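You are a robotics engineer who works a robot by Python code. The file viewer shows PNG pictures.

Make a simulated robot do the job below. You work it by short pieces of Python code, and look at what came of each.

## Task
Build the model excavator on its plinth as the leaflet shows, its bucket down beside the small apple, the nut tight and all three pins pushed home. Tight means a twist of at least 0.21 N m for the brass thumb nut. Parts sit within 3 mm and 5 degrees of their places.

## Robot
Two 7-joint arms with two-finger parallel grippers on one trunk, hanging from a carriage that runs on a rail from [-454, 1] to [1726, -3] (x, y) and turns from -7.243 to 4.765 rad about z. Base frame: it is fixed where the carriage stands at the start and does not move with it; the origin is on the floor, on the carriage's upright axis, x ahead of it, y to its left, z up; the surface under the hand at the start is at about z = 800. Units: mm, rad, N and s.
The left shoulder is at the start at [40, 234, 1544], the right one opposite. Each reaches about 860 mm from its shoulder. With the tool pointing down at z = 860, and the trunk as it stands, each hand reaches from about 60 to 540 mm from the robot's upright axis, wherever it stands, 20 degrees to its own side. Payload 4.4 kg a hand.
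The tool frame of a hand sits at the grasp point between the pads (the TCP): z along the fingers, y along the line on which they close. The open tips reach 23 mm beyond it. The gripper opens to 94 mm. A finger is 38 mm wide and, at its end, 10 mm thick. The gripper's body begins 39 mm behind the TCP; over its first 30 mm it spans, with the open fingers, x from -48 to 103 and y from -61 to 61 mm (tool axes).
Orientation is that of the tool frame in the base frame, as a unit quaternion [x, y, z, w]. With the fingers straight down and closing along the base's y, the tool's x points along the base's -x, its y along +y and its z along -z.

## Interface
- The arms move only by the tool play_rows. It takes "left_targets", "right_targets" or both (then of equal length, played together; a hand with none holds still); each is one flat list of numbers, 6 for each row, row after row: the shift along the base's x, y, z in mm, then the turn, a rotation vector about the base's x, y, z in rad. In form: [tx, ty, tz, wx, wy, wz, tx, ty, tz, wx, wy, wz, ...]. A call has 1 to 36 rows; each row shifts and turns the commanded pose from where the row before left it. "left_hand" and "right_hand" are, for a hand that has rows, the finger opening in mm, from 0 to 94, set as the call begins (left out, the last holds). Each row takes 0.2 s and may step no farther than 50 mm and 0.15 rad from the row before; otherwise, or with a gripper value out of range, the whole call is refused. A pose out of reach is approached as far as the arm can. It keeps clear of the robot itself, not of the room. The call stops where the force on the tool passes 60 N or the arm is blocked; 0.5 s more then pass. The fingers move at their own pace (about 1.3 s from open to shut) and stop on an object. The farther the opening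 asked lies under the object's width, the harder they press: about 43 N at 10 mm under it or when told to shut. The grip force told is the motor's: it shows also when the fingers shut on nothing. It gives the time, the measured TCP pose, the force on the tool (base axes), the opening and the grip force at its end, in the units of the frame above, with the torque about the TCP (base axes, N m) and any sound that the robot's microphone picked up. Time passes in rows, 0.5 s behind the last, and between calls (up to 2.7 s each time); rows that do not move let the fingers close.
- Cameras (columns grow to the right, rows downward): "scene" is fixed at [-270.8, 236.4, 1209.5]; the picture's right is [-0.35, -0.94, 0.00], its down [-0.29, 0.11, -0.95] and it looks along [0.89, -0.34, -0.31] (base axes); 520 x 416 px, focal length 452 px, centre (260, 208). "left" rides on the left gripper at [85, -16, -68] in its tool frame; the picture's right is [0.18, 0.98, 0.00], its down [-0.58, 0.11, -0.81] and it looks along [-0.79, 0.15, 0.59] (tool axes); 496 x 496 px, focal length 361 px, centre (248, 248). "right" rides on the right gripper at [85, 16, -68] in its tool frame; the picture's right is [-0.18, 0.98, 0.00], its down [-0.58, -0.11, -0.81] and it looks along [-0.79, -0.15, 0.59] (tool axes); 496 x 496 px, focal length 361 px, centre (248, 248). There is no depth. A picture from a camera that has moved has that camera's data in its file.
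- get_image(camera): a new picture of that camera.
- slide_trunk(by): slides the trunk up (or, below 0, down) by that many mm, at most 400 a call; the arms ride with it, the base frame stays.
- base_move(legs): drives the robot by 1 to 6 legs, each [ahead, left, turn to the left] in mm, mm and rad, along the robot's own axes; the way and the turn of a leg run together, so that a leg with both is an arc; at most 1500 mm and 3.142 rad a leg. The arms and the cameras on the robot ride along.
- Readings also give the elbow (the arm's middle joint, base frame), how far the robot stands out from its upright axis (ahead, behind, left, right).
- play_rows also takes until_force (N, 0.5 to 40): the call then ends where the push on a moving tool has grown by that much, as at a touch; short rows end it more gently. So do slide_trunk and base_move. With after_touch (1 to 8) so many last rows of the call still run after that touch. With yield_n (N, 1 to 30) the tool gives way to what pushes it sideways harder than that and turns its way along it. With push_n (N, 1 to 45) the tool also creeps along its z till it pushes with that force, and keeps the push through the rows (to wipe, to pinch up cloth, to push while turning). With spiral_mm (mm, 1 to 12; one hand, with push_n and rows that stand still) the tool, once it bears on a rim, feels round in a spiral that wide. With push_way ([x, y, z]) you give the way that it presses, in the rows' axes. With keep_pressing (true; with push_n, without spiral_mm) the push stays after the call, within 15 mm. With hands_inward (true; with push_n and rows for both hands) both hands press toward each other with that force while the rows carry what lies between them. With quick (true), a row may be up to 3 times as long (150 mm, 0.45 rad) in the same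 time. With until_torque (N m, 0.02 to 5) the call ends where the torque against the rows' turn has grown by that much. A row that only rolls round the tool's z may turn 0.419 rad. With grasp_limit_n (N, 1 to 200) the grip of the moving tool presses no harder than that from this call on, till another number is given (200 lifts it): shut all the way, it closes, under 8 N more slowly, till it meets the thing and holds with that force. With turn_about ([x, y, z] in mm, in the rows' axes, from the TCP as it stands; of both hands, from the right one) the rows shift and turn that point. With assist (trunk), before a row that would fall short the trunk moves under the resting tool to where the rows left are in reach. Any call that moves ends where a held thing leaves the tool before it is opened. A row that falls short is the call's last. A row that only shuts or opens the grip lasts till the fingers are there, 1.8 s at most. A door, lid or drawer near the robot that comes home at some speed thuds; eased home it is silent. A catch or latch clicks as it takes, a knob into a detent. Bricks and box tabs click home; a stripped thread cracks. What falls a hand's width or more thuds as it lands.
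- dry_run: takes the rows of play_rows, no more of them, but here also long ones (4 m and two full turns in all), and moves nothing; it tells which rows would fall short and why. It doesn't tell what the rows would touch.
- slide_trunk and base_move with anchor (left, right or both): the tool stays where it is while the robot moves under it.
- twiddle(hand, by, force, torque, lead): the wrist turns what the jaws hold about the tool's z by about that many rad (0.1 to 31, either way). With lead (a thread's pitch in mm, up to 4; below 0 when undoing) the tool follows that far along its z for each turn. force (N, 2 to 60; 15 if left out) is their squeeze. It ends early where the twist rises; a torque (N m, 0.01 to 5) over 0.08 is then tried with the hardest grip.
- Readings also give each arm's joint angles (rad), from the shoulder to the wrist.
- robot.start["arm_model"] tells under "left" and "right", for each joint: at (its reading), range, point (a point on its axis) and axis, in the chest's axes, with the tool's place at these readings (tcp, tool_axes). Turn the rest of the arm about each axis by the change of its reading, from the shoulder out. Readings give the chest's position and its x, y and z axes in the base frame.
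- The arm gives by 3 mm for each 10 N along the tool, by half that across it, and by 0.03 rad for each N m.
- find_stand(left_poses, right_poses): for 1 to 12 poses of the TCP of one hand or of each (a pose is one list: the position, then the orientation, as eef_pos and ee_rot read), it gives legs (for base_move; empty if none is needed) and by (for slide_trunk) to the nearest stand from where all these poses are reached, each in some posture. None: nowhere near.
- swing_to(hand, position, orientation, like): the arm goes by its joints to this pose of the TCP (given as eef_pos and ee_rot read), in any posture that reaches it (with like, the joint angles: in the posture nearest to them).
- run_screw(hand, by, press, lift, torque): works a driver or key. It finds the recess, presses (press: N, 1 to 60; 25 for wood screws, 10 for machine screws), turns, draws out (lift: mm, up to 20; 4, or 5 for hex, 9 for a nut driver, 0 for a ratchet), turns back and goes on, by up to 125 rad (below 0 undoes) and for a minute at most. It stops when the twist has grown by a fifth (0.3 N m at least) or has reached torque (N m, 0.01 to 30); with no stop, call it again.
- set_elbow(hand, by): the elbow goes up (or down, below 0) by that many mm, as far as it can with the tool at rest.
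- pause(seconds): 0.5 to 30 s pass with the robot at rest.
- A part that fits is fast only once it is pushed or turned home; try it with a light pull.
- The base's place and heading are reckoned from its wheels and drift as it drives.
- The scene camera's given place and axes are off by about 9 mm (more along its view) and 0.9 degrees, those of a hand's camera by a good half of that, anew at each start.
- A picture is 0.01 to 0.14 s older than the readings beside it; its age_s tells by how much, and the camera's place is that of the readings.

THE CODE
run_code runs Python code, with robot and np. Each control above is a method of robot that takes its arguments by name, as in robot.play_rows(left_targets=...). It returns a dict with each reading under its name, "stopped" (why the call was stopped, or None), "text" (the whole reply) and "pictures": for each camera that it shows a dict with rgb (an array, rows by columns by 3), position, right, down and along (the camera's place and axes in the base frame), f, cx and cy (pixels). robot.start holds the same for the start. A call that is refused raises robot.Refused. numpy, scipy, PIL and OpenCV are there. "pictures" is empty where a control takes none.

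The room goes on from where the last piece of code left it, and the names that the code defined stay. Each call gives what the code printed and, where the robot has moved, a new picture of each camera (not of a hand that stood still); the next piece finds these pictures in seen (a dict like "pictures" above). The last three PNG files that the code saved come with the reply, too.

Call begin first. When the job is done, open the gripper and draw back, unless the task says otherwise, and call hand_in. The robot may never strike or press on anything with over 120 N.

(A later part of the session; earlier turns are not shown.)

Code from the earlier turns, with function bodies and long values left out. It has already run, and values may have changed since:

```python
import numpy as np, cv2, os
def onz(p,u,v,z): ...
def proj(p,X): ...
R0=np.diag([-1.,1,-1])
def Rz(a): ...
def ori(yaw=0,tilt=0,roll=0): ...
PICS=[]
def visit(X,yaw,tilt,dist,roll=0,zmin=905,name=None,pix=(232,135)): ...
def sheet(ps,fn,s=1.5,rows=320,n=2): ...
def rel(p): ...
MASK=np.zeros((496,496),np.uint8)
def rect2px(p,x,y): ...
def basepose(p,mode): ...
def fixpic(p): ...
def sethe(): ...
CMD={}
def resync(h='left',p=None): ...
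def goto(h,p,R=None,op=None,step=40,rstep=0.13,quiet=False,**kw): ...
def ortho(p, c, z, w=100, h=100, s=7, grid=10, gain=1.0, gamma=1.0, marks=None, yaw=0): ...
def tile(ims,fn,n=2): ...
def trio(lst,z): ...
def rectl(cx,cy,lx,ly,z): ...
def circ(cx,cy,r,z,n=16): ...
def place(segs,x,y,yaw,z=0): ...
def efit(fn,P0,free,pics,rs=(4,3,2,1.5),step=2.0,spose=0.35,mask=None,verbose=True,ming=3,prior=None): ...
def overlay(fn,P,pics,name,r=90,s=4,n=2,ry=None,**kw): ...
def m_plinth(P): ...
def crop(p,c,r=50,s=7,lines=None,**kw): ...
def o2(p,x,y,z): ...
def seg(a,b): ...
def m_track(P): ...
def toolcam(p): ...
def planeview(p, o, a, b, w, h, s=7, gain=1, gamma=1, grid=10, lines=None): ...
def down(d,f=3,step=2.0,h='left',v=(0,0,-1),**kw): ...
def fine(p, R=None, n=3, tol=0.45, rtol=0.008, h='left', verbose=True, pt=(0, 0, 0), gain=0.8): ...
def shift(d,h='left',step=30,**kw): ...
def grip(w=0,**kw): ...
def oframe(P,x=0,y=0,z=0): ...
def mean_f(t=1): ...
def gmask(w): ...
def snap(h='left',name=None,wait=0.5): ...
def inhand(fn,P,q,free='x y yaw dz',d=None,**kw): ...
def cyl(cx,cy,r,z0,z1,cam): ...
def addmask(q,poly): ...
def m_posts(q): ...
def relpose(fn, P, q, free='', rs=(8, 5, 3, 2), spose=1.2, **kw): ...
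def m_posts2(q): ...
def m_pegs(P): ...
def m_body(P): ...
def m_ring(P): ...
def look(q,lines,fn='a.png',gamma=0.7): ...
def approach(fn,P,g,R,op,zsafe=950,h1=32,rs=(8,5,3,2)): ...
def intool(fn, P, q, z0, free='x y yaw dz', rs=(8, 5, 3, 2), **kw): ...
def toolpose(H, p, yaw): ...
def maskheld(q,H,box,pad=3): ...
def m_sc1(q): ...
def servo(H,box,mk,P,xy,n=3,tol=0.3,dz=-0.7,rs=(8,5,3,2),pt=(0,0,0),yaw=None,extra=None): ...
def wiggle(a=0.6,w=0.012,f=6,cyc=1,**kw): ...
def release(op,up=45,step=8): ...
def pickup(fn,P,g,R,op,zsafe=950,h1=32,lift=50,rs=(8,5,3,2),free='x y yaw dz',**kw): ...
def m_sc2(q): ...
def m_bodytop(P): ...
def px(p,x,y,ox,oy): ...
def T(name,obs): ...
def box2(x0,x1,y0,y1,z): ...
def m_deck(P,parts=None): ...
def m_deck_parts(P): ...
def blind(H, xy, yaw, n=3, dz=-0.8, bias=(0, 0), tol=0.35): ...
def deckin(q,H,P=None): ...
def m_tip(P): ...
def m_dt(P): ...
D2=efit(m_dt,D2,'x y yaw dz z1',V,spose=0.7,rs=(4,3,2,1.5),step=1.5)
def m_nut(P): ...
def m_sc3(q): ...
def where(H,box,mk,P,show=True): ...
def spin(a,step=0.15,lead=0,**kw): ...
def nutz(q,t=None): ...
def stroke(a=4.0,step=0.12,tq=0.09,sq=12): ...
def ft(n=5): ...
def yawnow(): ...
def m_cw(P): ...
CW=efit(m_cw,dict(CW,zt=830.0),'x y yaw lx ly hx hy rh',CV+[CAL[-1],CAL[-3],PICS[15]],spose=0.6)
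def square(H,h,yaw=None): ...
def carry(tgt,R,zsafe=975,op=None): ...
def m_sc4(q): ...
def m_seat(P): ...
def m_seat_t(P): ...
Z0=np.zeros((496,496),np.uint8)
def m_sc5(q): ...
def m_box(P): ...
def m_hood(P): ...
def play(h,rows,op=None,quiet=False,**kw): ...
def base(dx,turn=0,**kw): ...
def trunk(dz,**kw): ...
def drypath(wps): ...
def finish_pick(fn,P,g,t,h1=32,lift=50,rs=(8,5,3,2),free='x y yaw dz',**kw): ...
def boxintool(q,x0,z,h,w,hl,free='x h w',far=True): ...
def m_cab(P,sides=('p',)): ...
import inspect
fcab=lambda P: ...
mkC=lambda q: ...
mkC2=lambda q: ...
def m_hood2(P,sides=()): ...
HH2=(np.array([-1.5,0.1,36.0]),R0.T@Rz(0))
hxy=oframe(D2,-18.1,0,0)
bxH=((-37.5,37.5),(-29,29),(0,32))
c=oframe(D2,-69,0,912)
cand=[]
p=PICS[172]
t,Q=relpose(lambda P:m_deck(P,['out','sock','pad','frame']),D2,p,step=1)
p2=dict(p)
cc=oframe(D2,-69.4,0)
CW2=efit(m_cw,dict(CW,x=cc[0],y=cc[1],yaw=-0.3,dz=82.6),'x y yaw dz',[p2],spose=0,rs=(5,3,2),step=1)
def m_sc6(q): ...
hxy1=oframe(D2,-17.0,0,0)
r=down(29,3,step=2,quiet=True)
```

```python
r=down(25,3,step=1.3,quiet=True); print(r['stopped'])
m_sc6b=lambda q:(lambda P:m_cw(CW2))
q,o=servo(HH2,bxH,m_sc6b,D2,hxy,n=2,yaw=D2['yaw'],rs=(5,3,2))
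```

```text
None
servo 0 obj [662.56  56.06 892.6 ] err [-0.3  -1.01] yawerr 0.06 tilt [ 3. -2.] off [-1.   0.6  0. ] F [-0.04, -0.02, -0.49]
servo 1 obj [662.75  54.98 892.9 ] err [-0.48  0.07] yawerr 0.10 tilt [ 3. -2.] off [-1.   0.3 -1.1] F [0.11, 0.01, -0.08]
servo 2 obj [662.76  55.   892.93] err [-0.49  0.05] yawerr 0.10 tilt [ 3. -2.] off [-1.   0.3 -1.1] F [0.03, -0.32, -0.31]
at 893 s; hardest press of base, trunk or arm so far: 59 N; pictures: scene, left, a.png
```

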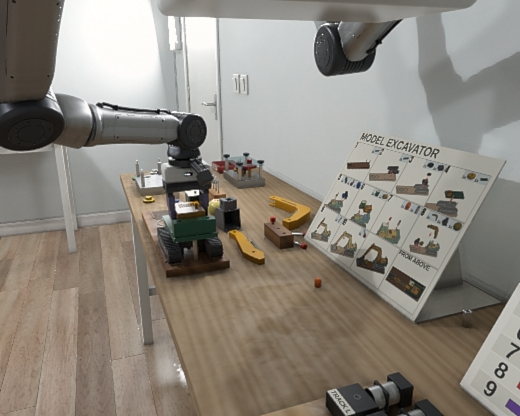

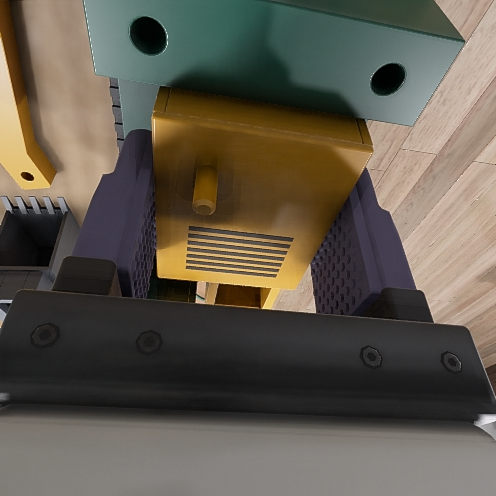

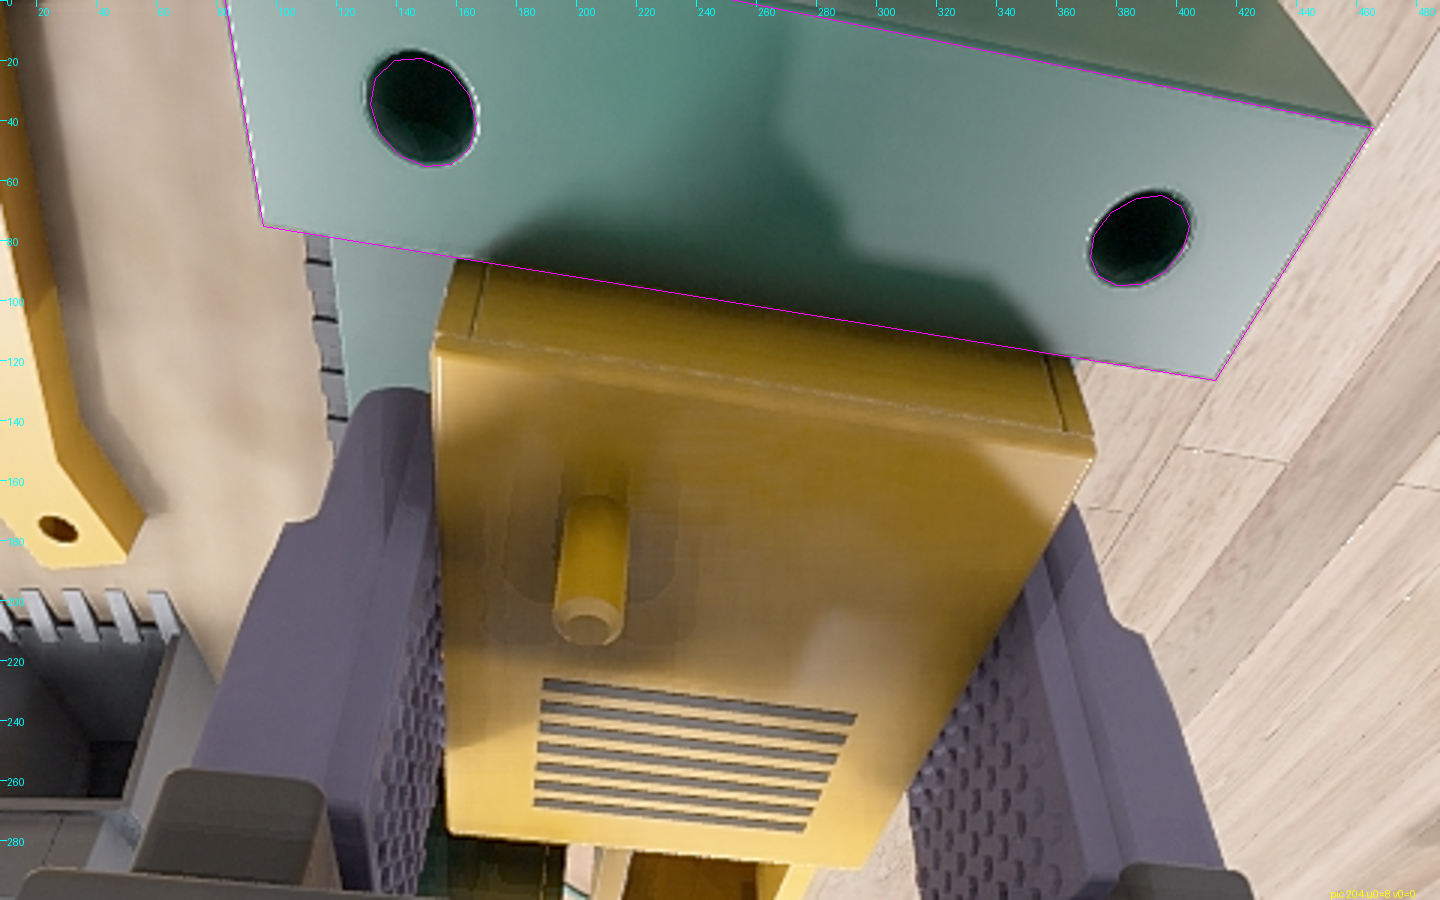

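```python
r=down(14,3,step=0.6)
q,o=where(HH2,bxH,m_sc6b,D2)
```

```text
left p [660.6  55.  917.7] yaw -0.3 z [ 0.004 -0.002 -1.   ] F [3.0, -1.1, -1.1] T [-0.09, -0.17, -0.01] w 57.6 gf 22.8 | stop: stopped in row 21 (left hand): the force on the tool changed by as much as was asked; the commanded pose now lies on the row's line, as far along as the tool got {'heard': 'snap'}
   !! ['heard: snap', "stopped in row 21 (left hand): the force on the tool changed by as much as was asked; the commanded pose now lies on the row's line, as far along as the tool got"]
obj [663.88  54.44 882.12] tool [661.   54.7 917. ] tilt [ 2. -1.] F [3.45, -1.34, -0.61] T [-0.05, -0.19, 0.0]
at 898 s; hardest press of base, trunk or arm so far: 59 N; pictures: scene, left, a.png
```

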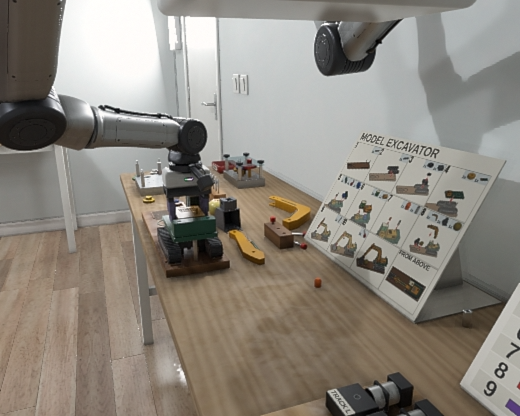

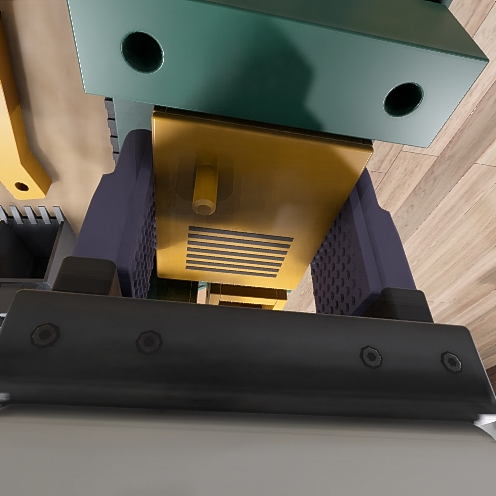

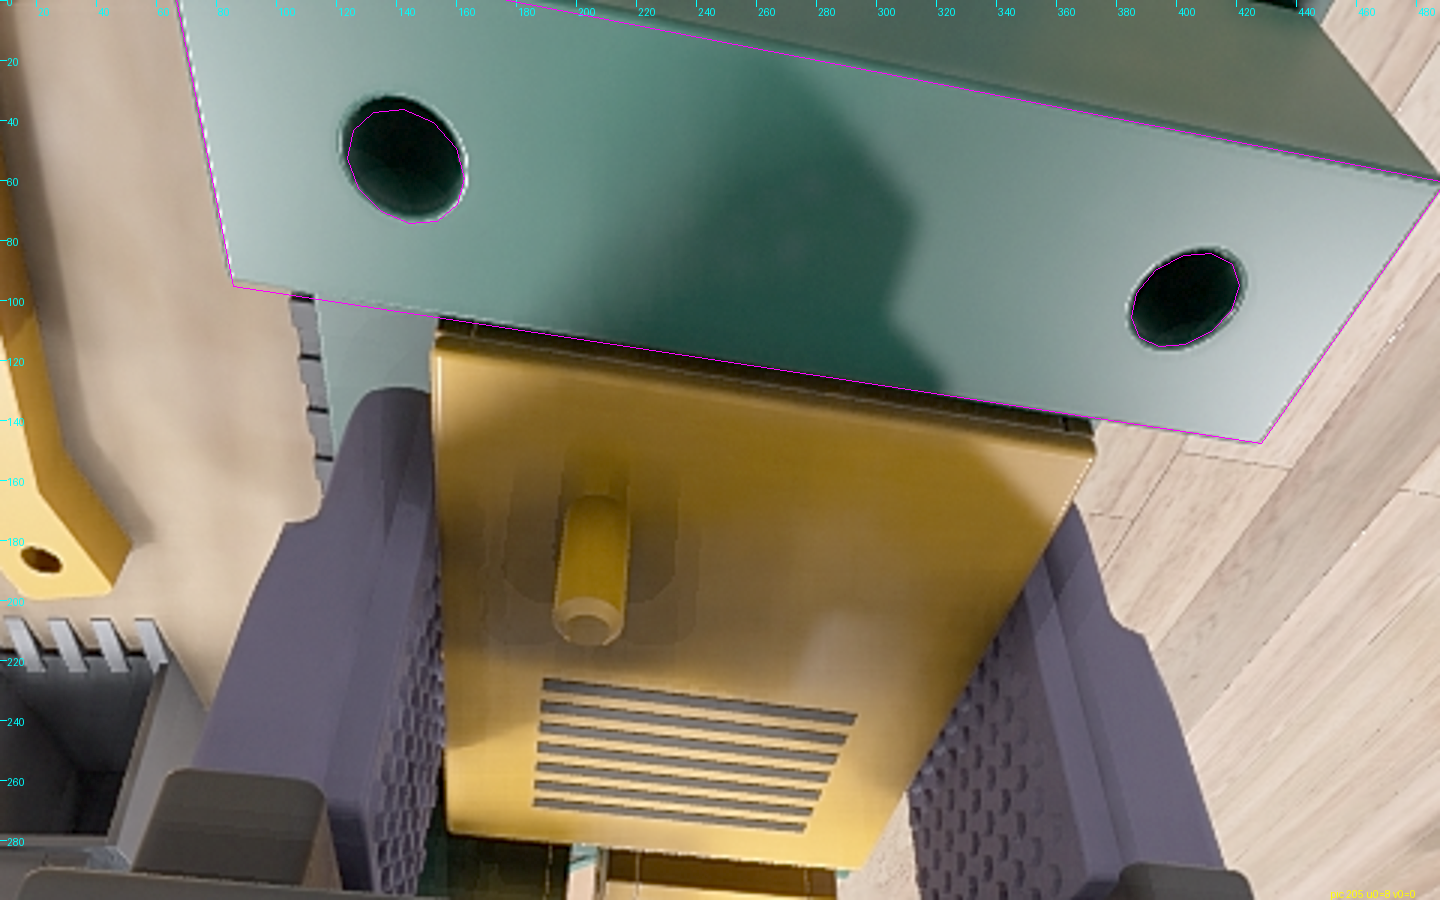

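```python
shift([0.5,-0.2,0],quiet=True)
r=down(3,5,step=0.6)
grip(72,quiet=True)
shift([0,0,60],step=8,quiet=True)
p1=visit(oframe(D2,0,-5,915),-90,0,150,zmin=950)
look(p1,m_deck(D2,['out','sock']))
```

```text
left p [660.5  55.  917.7] yaw -0.3 z [ 0.004 -0.002 -1.   ] F [3.5, 1.2, -0.3] T [-0.06, -0.05, 0.03] w 57.6 gf 22.6 | stop: stopped in row 4 (left hand): the force on the tool changed by as much as was asked; the commanded pose now lies on the row's line, as far along as the tool got 
   !! ["stopped in row 4 (left hand): the force on the tool changed by as much as was asked; the commanded pose now lies on the row's line, as far along as the tool got"]
skip [680.339  49.954 915.   ] -90 0 {'leaf': 287, 'wall': 448, 'z': 940}
Traceback (most recent call last):
  File "code130", line 6, in <module>
    look(p1,m_deck(D2,['out','sock']))
    ~~~~^^^^^^^^^^^^^^^^^^^^^^^^^^^^^^
  File "code45", line 3, in look
    Image.fromarray(crop(q,(248,150),240,3,lines=lines,ry=150,tick=20,gamma=gamma)).save(fn)
                    ~~~~^^^^^^^^^^^^^^^^^^^^^^^^^^^^^^^^^^^^^^^^^^^^^^^^^^^^^^^^^^
  File "code26", line 3, in crop
    def crop(p,c,r=50,s=7,lines=None,**kw): return _crop(p,c,r,s,lines=None if lines is None else list(lines),**kw)
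                                                   ~~~~~^^^^^^^^^^^^^^^^^^^^^^^^^^^^^^^^^^^^^^^^^^^^^^^^^^^^^^^^^^^
  File "code24", line 23, in crop
    im=Image.fromarray(p['rgb']).crop((u0,v0,u0+2*r,v0+2*ry)).resize((int(2*r*s),int(2*ry*s)),Image.BICUBIC)
                       ~^^^^^^^
TypeError: 'NoneType' object is not subscriptable
at 902 s; hardest press of base, trunk or arm so far: 59 N; pictures: scene, left
```

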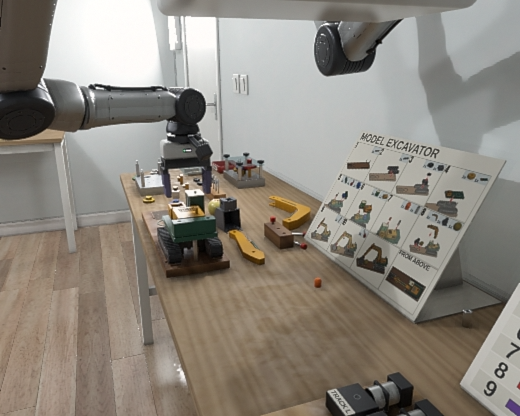

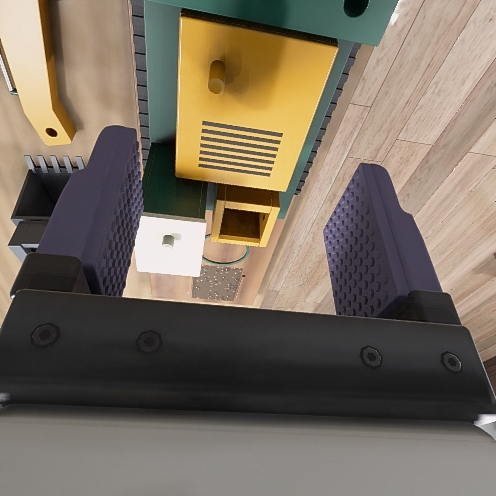

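```python
qh0=snap()
goto('left',CMD['left'][0]+[0,0,15],op=94,quiet=True)
p1=visit(oframe(D2,0,-5,915),-90,0,175,zmin=950)
p2=visit(oframe(D2,15,10,905),-90,35,185,zmin=900)
p3=visit(oframe(D2,45,10,905),-130,30,170,zmin=900)
sheet([qh0,p1,p2,p3],'a.png')
```

```text
pic 207 [680.339  49.954 915.   ] -90 0 {'leaf': 310, 'wall': 462, 'z': 961} q [1.012, 0.374, -1.571, 1.518, 1.049, -1.353, -0.379]
pic 208 [695.417  64.875 905.   ] -90 35 {'leaf': 349, 'wall': 555, 'z': 928} q [0.792, 0.613, -1.325, 1.449, 1.48, -0.874, -0.981]
pic 209 [725.416  64.718 905.   ] -130 30 {'leaf': 295, 'wall': 495, 'z': 927} q [0.976, 0.279, -1.389, 0.892, 1.648, -1.3, -1.801]
at 911 s; hardest press of base, trunk or arm so far: 59 N; pictures: scene, left, a.png
```

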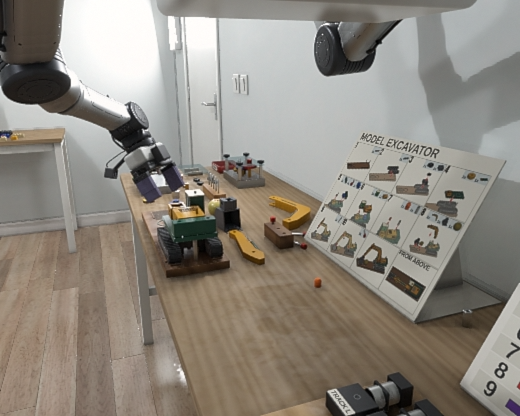

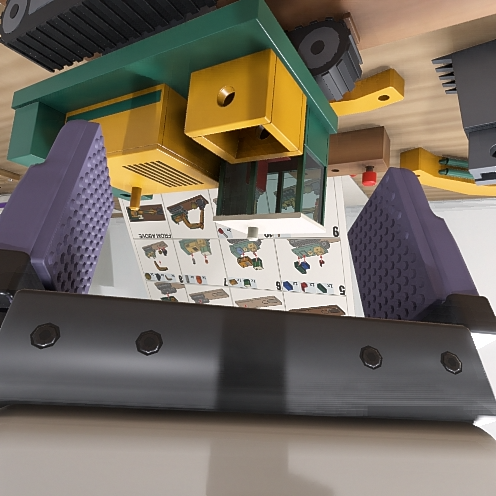

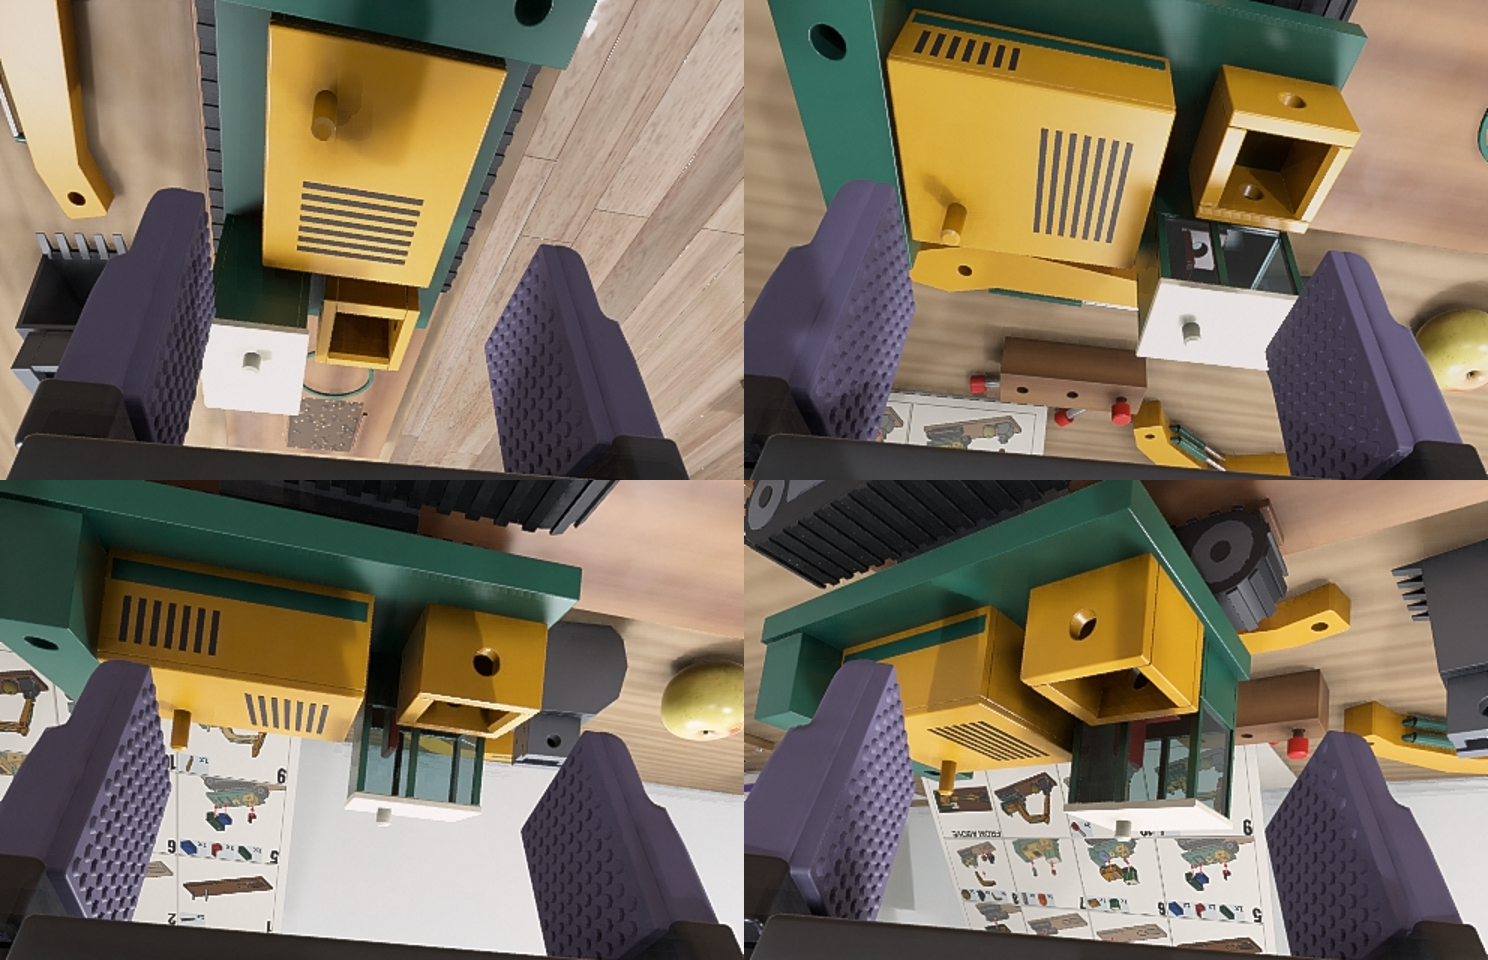

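```python
from scipy.optimize import least_squares
def mfit(fn,P0,free,pics,rs=(5,3,2,1.5),step=1.0,spose=0.7,verbose=True,ming=3,prior=None,srot=0.0):
    # fn(P,p) -> segments seen in picture p (same count for all P)
    P=dict(P0); free=free.split() if isinstance(free,str) else list(free); nf=len(free)
    SI=[]
    for p in pics:
        s=np.array(fn(P,p)); L=np.linalg.norm(s[:,1]-s[:,0],axis=1); si=[];ti=[]
        for i,l in enumerate(L):
            n=max(1,int(round(l/step)))
            for t in (np.arange(n)+0.5)/n: si.append(i); ti.append(t)
        SI.append((np.array(si),np.array(ti)[:,None]))
    def pts(x,j):
        Q=dict(P); Q.update(zip(free,x[:nf])); s=np.array(fn(Q,pics[j])); si,ti=SI[j]; d=s[si,1]-s[si,0]
        return s[si,0]*(1-ti)+s[si,1]*ti,d/np.maximum(np.linalg.norm(d,axis=1,keepdims=True),1e-9)
    x=np.r_[[P[k] for k in free],np.zeros(3*len(pics))].astype(float)
    IM=[cv2.GaussianBlur(np.sqrt(p['rgb'].astype(np.float32)/255)*255,(0,0),0.5) for p in pics]
    for r in rs:
        data=[]
        for j,p in enumerate(pics):
            X,D=pts(x,j)
            o=x[nf+3*j:nf+3*j+3]; uv=proj(p,X+o); d=proj(p,X+o+D*0.5)-uv; d/=np.maximum(np.linalg.norm(d,axis=1,keepdims=True),1e-9); n=np.c_[-d[:,1],d[:,0]]
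            ss=np.arange(-r-0.5,r+0.51,0.25); prof=0
            for tt in(-0.8,0,0.8):
                q=(uv[:,None]+ss[None,:,None]*n[:,None]+tt*d[:,None]-0.5).astype(np.float32)
                prof=prof+cv2.remap(IM[j],q[...,0],q[...,1],cv2.INTER_CUBIC)/3
            g=np.linalg.norm(prof[:,4:]-prof[:,:-4],axis=2); s2=ss[2:-2]
            k=(g*np.exp(-0.5*(s2/r)**2)).argmax(1); ar=np.arange(len(k))
            for _ in range(3):
                k=np.clip(k,1,len(s2)-2); k=k+np.argmax(np.c_[g[ar,k-1],g[ar,k],g[ar,k+1]],1)-1
            ok=(k>0)&(k<len(s2)-1); k=np.clip(k,1,len(s2)-2)
            a,b,c=g[ar,k-1],g[ar,k],g[ar,k+1]; off=s2[k]+0.25*np.clip((a-c)/(2*(a-2*b+c)-1e-9),-1,1)
            M=p.get('mask',MASK); ui=np.clip(uv.astype(int),0,495); ok&=(b>ming)&(uv.min(1)>3)&(uv.max(1)<493)&(M[ui[:,1],ui[:,0]]==0)
            data.append((ok,uv+off[:,None]*n,n,np.sqrt(np.minimum(b,25)/25)))
        def f(x):
            out=[]
            for j,p in enumerate(pics):
                X,_=pts(x,j); ok,t,n,w=data[j]; e=((proj(p,X[ok]+x[nf+3*j:nf+3*j+3])-t[ok])*n[ok]).sum(1)/0.4
                out.append(w[ok]*e/np.sqrt(np.sqrt(1+e**2*(0.3 if r>2 else 1))))
            pr=[(x[free.index(k)]-v[0])/v[1] for k,v in (prior or {}).items()]
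            return np.r_[np.concatenate(out),x[nf:]/max(spose,1e-4),pr,(x[:nf]-[P0[k] for k in free])/50]
        s=least_squares(f,x,method='lm'); x=s.x
    P.update(zip(free,x[:nf])); sd=np.sqrt(np.diag(np.linalg.pinv(s.jac.T@s.jac))); P['_off']=x[nf:].reshape(-1,3)
    if verbose: print(' '.join('%s=%.2f(%.2f)'%(k,x[i],sd[i]) for i,k in enumerate(free)),'| n',[int(d[0].sum()) for d in data],'rms %.2f'%(0.4*np.sqrt((s.fun**2).mean())),'off',P['_off'].round(1).tolist())
    return P
def vbox(x0,x1,y0,y1,z0,z1,cam,bottom=True):
    # edges of a box next to a face which the camera (same frame) sees
    vis=dict(xm=cam[0]<x0-3,xp=cam[0]>x1+3,ym=cam[1]<y0-3,yp=cam[1]>y1+3,zp=cam[2]>z1+3); s=[]
    for k,x in(('xm',x0),('xp',x1)):
        if vis[k] or vis['zp']: s+=seg((x,y0,z1),(x,y1,z1))
        if vis[k] and bottom: s+=seg((x,y0,z0),(x,y1,z0))
        for m,y in(('ym',y0),('yp',y1)):
            if vis[k] or vis[m]: s+=seg((x,y,z0),(x,y,z1))
    for m,y in(('ym',y0),('yp',y1)):
        if vis[m] or vis['zp']: s+=seg((x0,y,z1),(x1,y,z1))
        if vis[m] and bottom: s+=seg((x0,y,z0),(x1,y,z0))
    return s
def circy(cx,y,cz,r,n=16,a0=0,a1=360):
    a=np.radians(np.linspace(a0,a1,n+1)); P=np.c_[cx+r*np.cos(a),a*0+y,cz+r*np.sin(a)]
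    return [np.array([P[i],P[i+1]]) for i in range(n)]
def mover(fn,P,pics,name='a.png',r=120,ry=100,s=3,n=2,gamma=0.7,c=None):
    offs=P.get('_off',np.zeros((len(pics),3)))
    if len(offs)!=len(pics): offs=np.zeros((len(pics),3))
    ims=[]
    for p,o in zip(pics,offs):
        sg=np.array(fn(P,p))+o
        ims.append(crop(p,sg.reshape(-1,3).mean(0) if c is None else c,r,s,lines=sg,ry=ry,tick=20,gamma=gamma))
    tile(ims,name,n)
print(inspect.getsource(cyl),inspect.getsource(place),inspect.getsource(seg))
VP=[qh0,p1,p2,p3]
M0=dict(x=D2['x'],y=D2['y'],yaw=-0.3,zd=882.6,sx0=34.6,sx1=72.6,sy0=-6.3,sy1=29.9,sz=910.3,hx=53.4,hz=897,hr=4.0,
        Hx=-17.2,Hy=0,Hz=914.2,ex=-38.8,ey=-13.7,ez=927,er=2.75,Cx=47.7,Cy=-28.3,Cz=937.3,bx=37.6,by=-28.6,bz=943,br=2.9)
def m_top(P,p,parts=('sock','hole','hood','epeg','roof','bpeg','deck')):
    cam=Rz(-M0['yaw'])@(p['position']-[M0['x'],M0['y'],0]); s=[]
    if 'sock' in parts:
        sv=vbox(M0['sx0'],M0['sx1'],M0['sy0'],M0['sy1'],0,1,cam*[1,1,0]+[0,0,100])
        if cam[1]>40: s+=seg((P['sx0'],P['sy1'],P['zd']),(P['sx1'],P['sy1'],P['zd']))+seg((P['sx0'],P['sy1'],P['zd']),(P['sx0'],P['sy1'],P['sz']))+seg((P['sx1'],P['sy1'],P['zd']),(P['sx1'],P['sy1'],P['sz']))
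        s+=box2(P['sx0'],P['sx1'],P['sy0'],P['sy1'],P['sz'])
    if 'hole' in parts and cam[1]>60: s+=circy(P['hx'],P['sy1'],P['hz'],P['hr'])
    if 'hood' in parts:
        s+=rectl(P['Hx'],P['Hy'],74.3,57.2,P['Hz'])
        if cam[1]>40: s+=seg((P['Hx']-37.3,P['Hy']+28.8,P['zd']),(P['Hx']+37.3,P['Hy']+28.8,P['zd']))+seg((P['Hx']+37.3,P['Hy']+28.8,P['zd']),(P['Hx']+37.3,P['Hy']+28.8,P['Hz']))
    if 'epeg' in parts: s+=cyl(P['ex'],P['ey'],P['er'],P['Hz']+1,P['ez']-1,cam)+circ(P['ex'],P['ey'],P['er']-0.9,P['ez'],10)*(cam[2]>1000)
    if 'roof' in parts: s+=rectl(P['Cx'],P['Cy'],49.3,36.2,P['Cz'])
    if 'bpeg' in parts: s+=cyl(P['bx'],P['by'],P['br'],P['Cz']+1,P['bz']-1,cam)
    if 'deck' in parts and cam[1]>50: s+=seg((-50,44.07,P['zd']),(74.3,44.07,P['zd']))
    return place(s,P['x'],P['y'],P['yaw'],0)
MT=mfit(m_top,M0,'yaw sx1 sy1 sz hx hz hr Hx Hy Hz ex ey ez Cx Cy Cz bx by',VP,rs=(6,4,3,2),spose=0.8)
mover(m_top,MT,VP,r=160,ry=110,s=2.3)
```

```text
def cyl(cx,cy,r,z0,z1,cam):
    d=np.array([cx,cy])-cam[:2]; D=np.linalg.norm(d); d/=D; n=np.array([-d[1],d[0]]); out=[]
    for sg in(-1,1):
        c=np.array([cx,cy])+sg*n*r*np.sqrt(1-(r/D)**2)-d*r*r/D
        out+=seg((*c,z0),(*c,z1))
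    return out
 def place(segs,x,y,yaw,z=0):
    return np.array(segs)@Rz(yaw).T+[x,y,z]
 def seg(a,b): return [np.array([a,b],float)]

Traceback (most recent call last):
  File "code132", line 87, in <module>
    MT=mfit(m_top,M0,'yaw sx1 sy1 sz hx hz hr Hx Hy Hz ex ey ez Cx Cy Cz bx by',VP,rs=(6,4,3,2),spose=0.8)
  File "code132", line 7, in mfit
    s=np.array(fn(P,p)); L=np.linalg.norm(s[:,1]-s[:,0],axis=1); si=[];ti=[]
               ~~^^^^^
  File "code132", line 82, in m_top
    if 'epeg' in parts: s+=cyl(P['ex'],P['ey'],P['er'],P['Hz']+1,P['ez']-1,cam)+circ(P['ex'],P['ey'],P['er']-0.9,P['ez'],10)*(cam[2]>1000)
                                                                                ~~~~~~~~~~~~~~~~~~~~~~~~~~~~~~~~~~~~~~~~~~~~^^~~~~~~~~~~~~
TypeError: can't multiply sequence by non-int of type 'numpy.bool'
at 911 s; hardest press of base, trunk or arm so far: 59 N; pictures: none, as the robot has not moved
```

```python
def m_top(P,p,parts=('sock','hole','hood','epeg','roof','bpeg','deck')):
    cam=Rz(-M0['yaw'])@(p['position']-[M0['x'],M0['y'],0]); s=[]
    if 'sock' in parts:
        if cam[1]>40: s+=seg((P['sx0'],P['sy1'],P['zd']),(P['sx1'],P['sy1'],P['zd']))+seg((P['sx0'],P['sy1'],P['zd']),(P['sx0'],P['sy1'],P['sz']))+seg((P['sx1'],P['sy1'],P['zd']),(P['sx1'],P['sy1'],P['sz']))
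        s+=list(box2(P['sx0'],P['sx1'],P['sy0'],P['sy1'],P['sz']))
    if 'hole' in parts and cam[1]>60: s+=circy(P['hx'],P['sy1'],P['hz'],P['hr'])
    if 'hood' in parts:
        s+=rectl(P['Hx'],P['Hy'],74.3,57.2,P['Hz'])
        if cam[1]>40: s+=seg((P['Hx']-37.3,P['Hy']+28.8,P['zd']),(P['Hx']+37.3,P['Hy']+28.8,P['zd']))+seg((P['Hx']+37.3,P['Hy']+28.8,P['zd']),(P['Hx']+37.3,P['Hy']+28.8,P['Hz']))
    if 'epeg' in parts:
        s+=cyl(P['ex'],P['ey'],P['er'],P['Hz']+1,P['ez']-1,cam)
        if cam[2]>1000: s+=circ(P['ex'],P['ey'],P['er']-0.9,P['ez'],10)
    if 'roof' in parts: s+=rectl(P['Cx'],P['Cy'],49.3,36.2,P['Cz'])
    if 'bpeg' in parts: s+=cyl(P['bx'],P['by'],P['br'],P['Cz']+1,P['bz']-1,cam)
    if 'deck' in parts and cam[1]>50: s+=seg((-50,44.07,P['zd']),(74.3,44.07,P['zd']))
    return place(s,P['x'],P['y'],P['yaw'],0)
MT=mfit(m_top,M0,'yaw sx1 sy1 sz hx hz hr Hx Hy Hz ex ey ez Cx Cy Cz bx by',VP,rs=(6,4,3,2),spose=0.8)
mover(m_top,MT,VP,r=160,ry=110,s=2.3)
```

```text
yaw=-0.46(0.01) sx1=72.91(0.03) sy1=29.39(0.03) sz=909.91(0.03) hx=54.21(0.04) hz=897.72(0.04) hr=4.35(0.03) Hx=-18.71(0.02) Hy=-0.82(0.03) Hz=913.73(0.03) ex=-40.53(0.05) ey=-14.70(0.05) ez=928.46(0.15) Cx=47.52(0.04) Cy=-29.56(0.04) Cz=937.52(0.05) bx=37.45(0.07) by=-29.28(0.09) | n [561, 823, 879, 860] rms 0.27 off [[1.0, 1.0, -0.8], [-0.7, 0.2, -0.8], [-0.4, 0.9, 0.5], [-0.0, 1.3, 0.2]]
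at 911 s; hardest press of base, trunk or arm so far: 59 N; pictures: a.png
```

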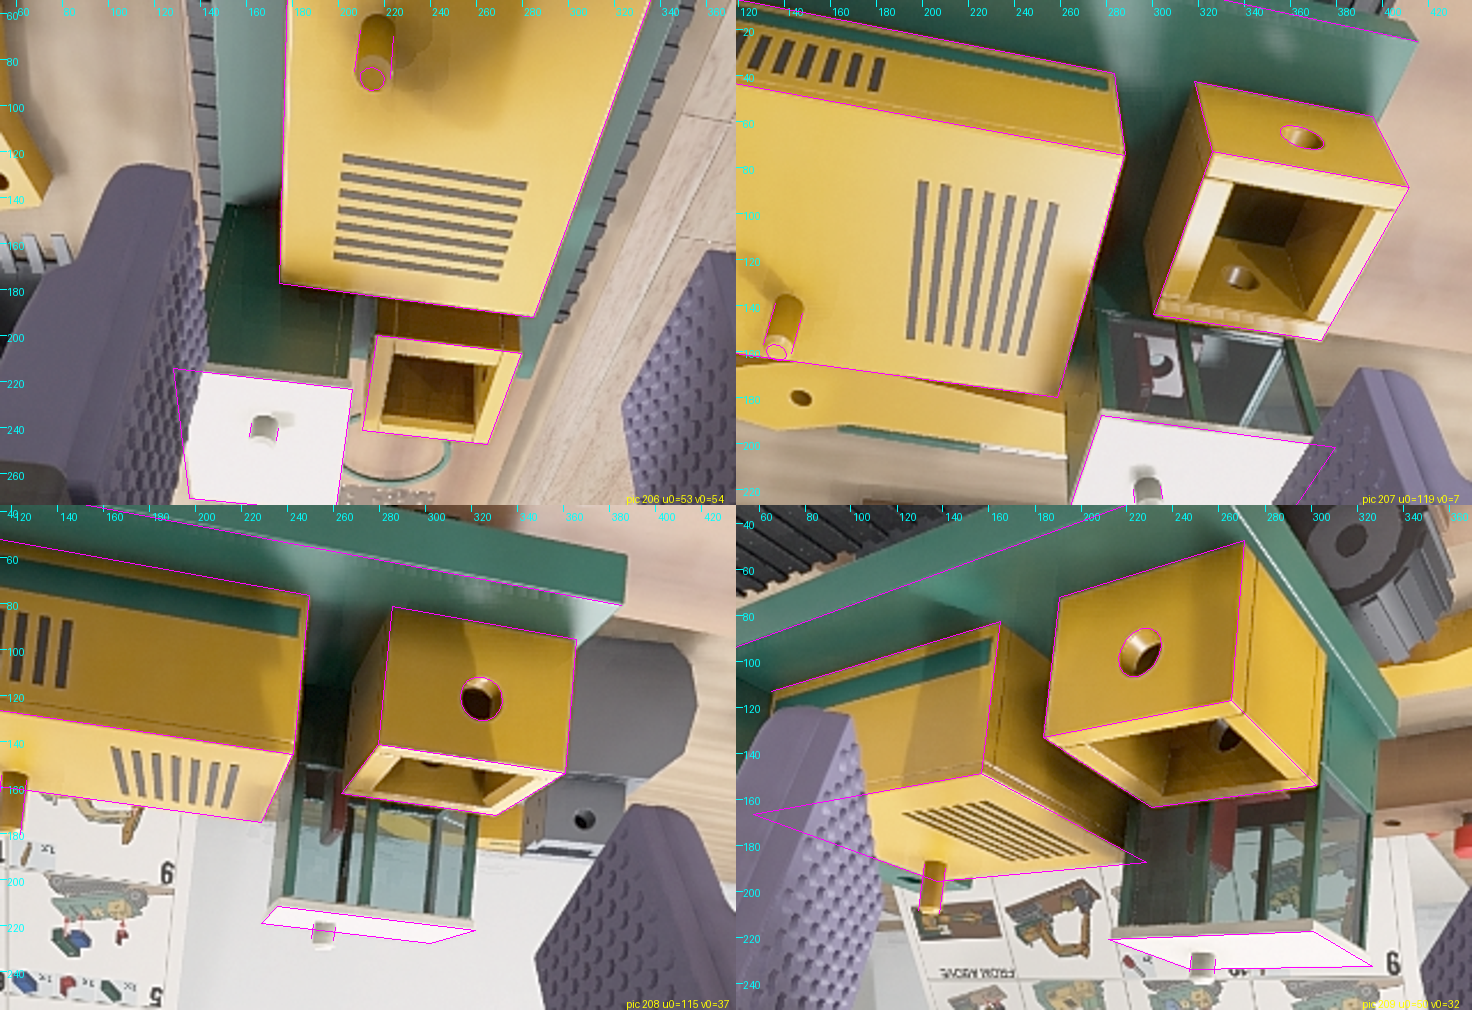

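```python
goto('left',[640,80,1020],ori(-90),quiet=True)
goto('left',[500,-40,980],ori(-90),quiet=True)
b1=visit(np.array([445,-148,810]),-90,0,150,zmin=830)
b2=visit(np.array([445,-148,810]),-50,25,150,zmin=830) 
tile([crop(b,np.array([445,-148,810]),40,8) for b in (b1,b2) if b],'a.png')
```

```text
pic 210 [ 445 -148  810] -90 0 {'leaf': 63, 'wall': 250, 'z': 835} q [0.663, -0.131, -1.829, 1.299, 0.695, -1.307, 0.096]
skip [ 445 -148  810] -50 25 {'leaf': 50, 'wall': 267, 'z': 826}
at 916 s; hardest press of base, trunk or arm so far: 59 N; pictures: scene, left, a.png
```

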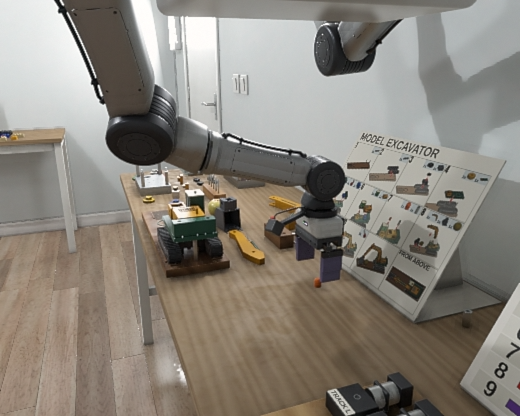

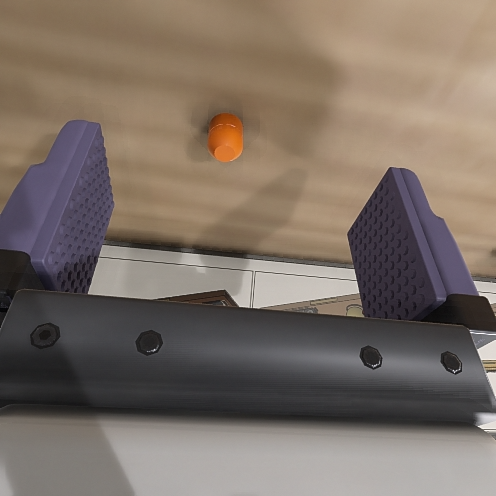

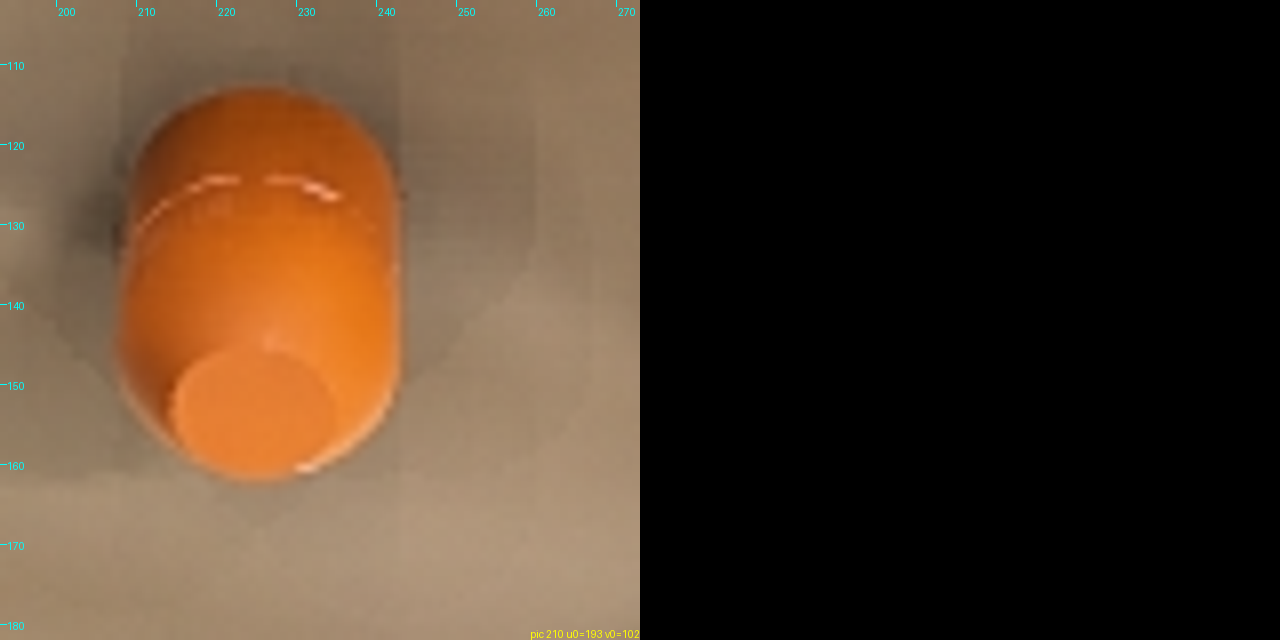

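```python
def arcz(cx,cy,r,z,cam,half=80,n=10,far=False):
    a0=np.arctan2(cam[1]-cy,cam[0]-cx)+(np.pi if far else 0); a=a0+np.radians(np.linspace(-half,half,n+1)); P=np.c_[cx+r*np.cos(a),cy+r*np.sin(a),a*0+z]
    return [np.array([P[i],P[i+1]]) for i in range(n)]
def m_bea(P,p):
    cam=p['position']; z=800+P.get('dz',0)
    return np.array(cyl(P['x'],P['y'],P['r'],z+1,z+P['h']-6,cam)+arcz(P['x'],P['y'],P['r'],z+0.3,cam)+circ(P['x'],P['y'],P['r2'],z+P['h'],14))
c=onz(b1,225,153,818); print(c)
BE=mfit(m_bea,dict(x=c[0],y=c[1],r=7,r2=4,h=18,dz=0.5),'x y r r2 h',[b1],spose=0,step=0.5,rs=(6,4,2))
Rb=ori(-90); g=np.array([BE['x'],BE['y']-8,827.0])
goto('left',g+[0,0,25],Rb,op=30,step=10,quiet=True)
b2=snap(); BE2=mfit(m_bea,BE,'x y',[b2],spose=0,step=0.5,rs=(6,4,2))
mover(m_bea,BE2,[b2],r=60,ry=60,s=7)
```

```text
[ 442.042 -147.382  818.   ]
x=441.97(0.02) y=-148.15(0.06) r=6.59(0.03) r2=3.88(0.03) h=16.97(0.09) | n [139] rms 0.24 off [[0.0, 0.0, -0.0]]
x=441.39(0.02) y=-149.60(0.03) | n [136] rms 0.27 off [[-0.0, -0.0, 0.0]]
at 919 s; hardest press of base, trunk or arm so far: 59 N; pictures: scene, left, a.png
```

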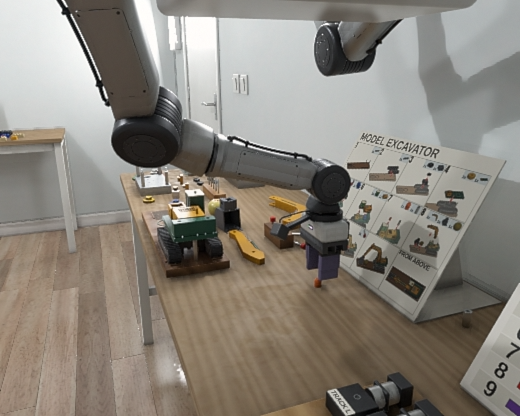

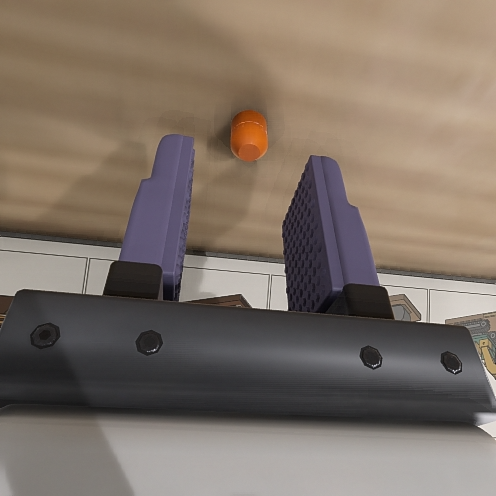

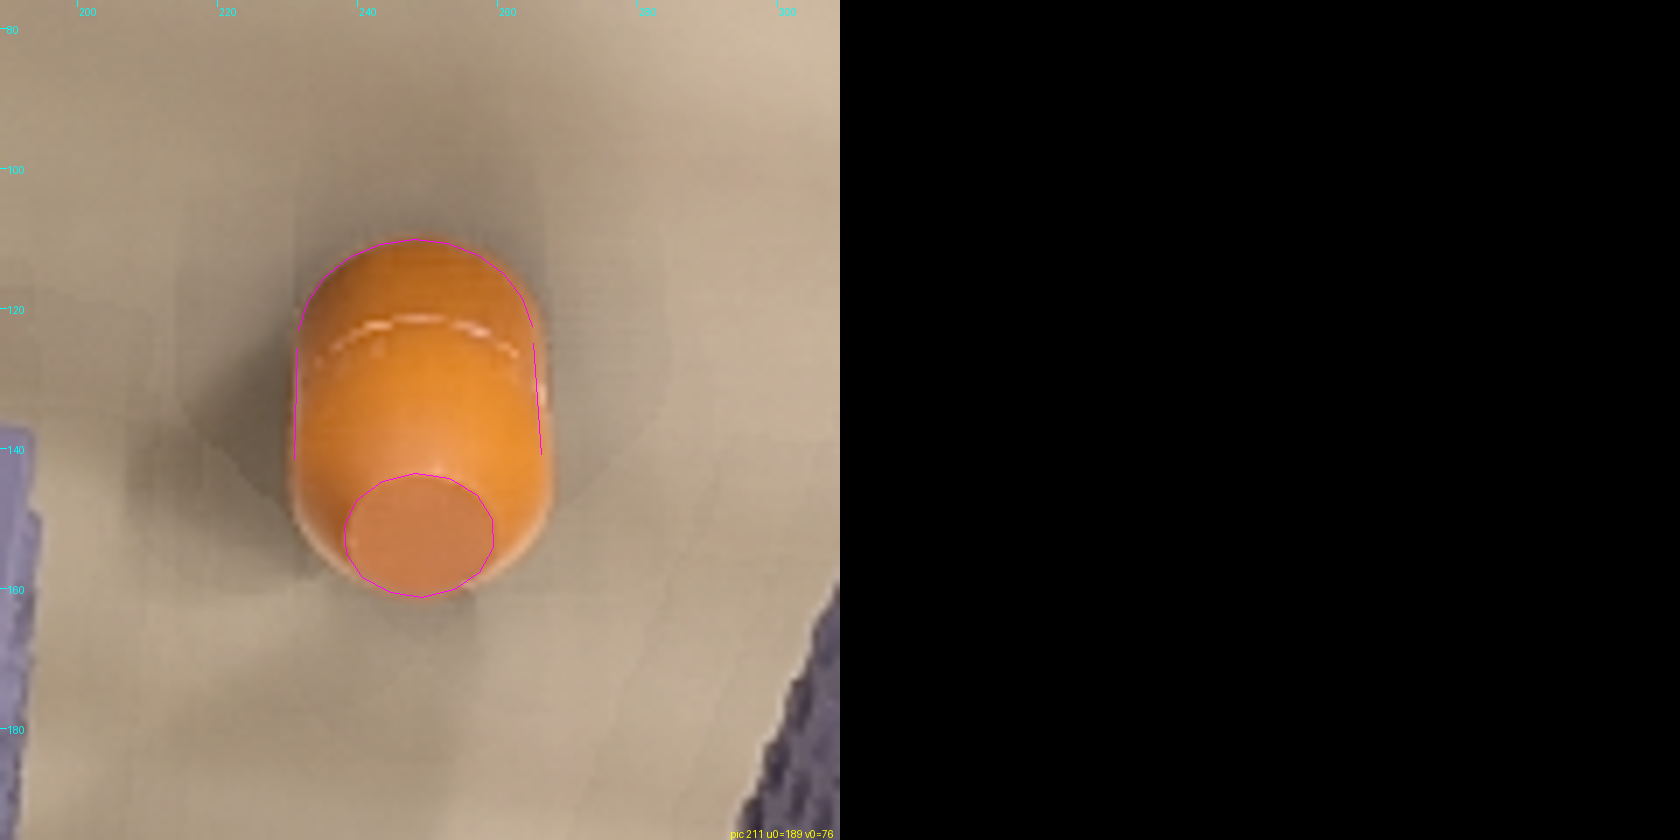

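```python
e=np.array([BE2['x'],BE2['y']-8,0])-b2['TP']*[1,1,0]; print(e)
shift(e+[0,0,-18],step=6,quiet=True,until_force=3)
b3=snap(); BE3=mfit(m_bea,BE2,'x y',[b3],spose=0,step=0.5,rs=(6,4,2))
e=np.array([BE3['x'],BE3['y']-8,826.3])-b3['TP']; print(e)
shift(e,step=1.5,quiet=True,until_force=3)
grip(0,grasp_limit_n=15); q1=snap(); print(q1['TP'])
shift([0,0,40],step=12,quiet=True); q=snap()
d=q['TP']-q1['TP']; q['mask']=Z0
BE4=mfit(m_bea,dict(BE3,x=BE3['x']+d[0],y=BE3['y']+d[1],dz=0.5+d[2],r=6.75),'x y',[q],spose=0,step=0.5,rs=(6,4,2))
HB=(q['TR'].T@(np.array([BE4['x'],BE4['y'],800+BE4['dz']])-q['TP']),R0.T@Rz(90)); print(HB[0])
mover(m_bea,BE4,[q],r=60,ry=60,s=7)
```

```text
[ 0.913 -1.307  0.   ]
x=441.87(0.03) y=-149.34(0.03) | n [135] rms 0.42 off [[-0.0, -0.0, 0.0]]
[-0.207  0.287 -6.352]
left p [ 440.9 -157.6  825.8] yaw -90.3 z [ 0.004  0.004 -1.   ] F [0.1, 0.1, 0.0] T [0.01, 0.04, 0.03] w 13.6 gf 12.0 | stop: None 
[ 441.406 -156.706  825.723]
x=441.59(0.03) y=-148.09(0.03) | n [118] rms 0.45 off [[0.0, 0.0, -0.0]]
[ 7.93  -0.015 25.272]
at 926 s; hardest press of base, trunk or arm so far: 59 N; pictures: scene, left, a.png
```

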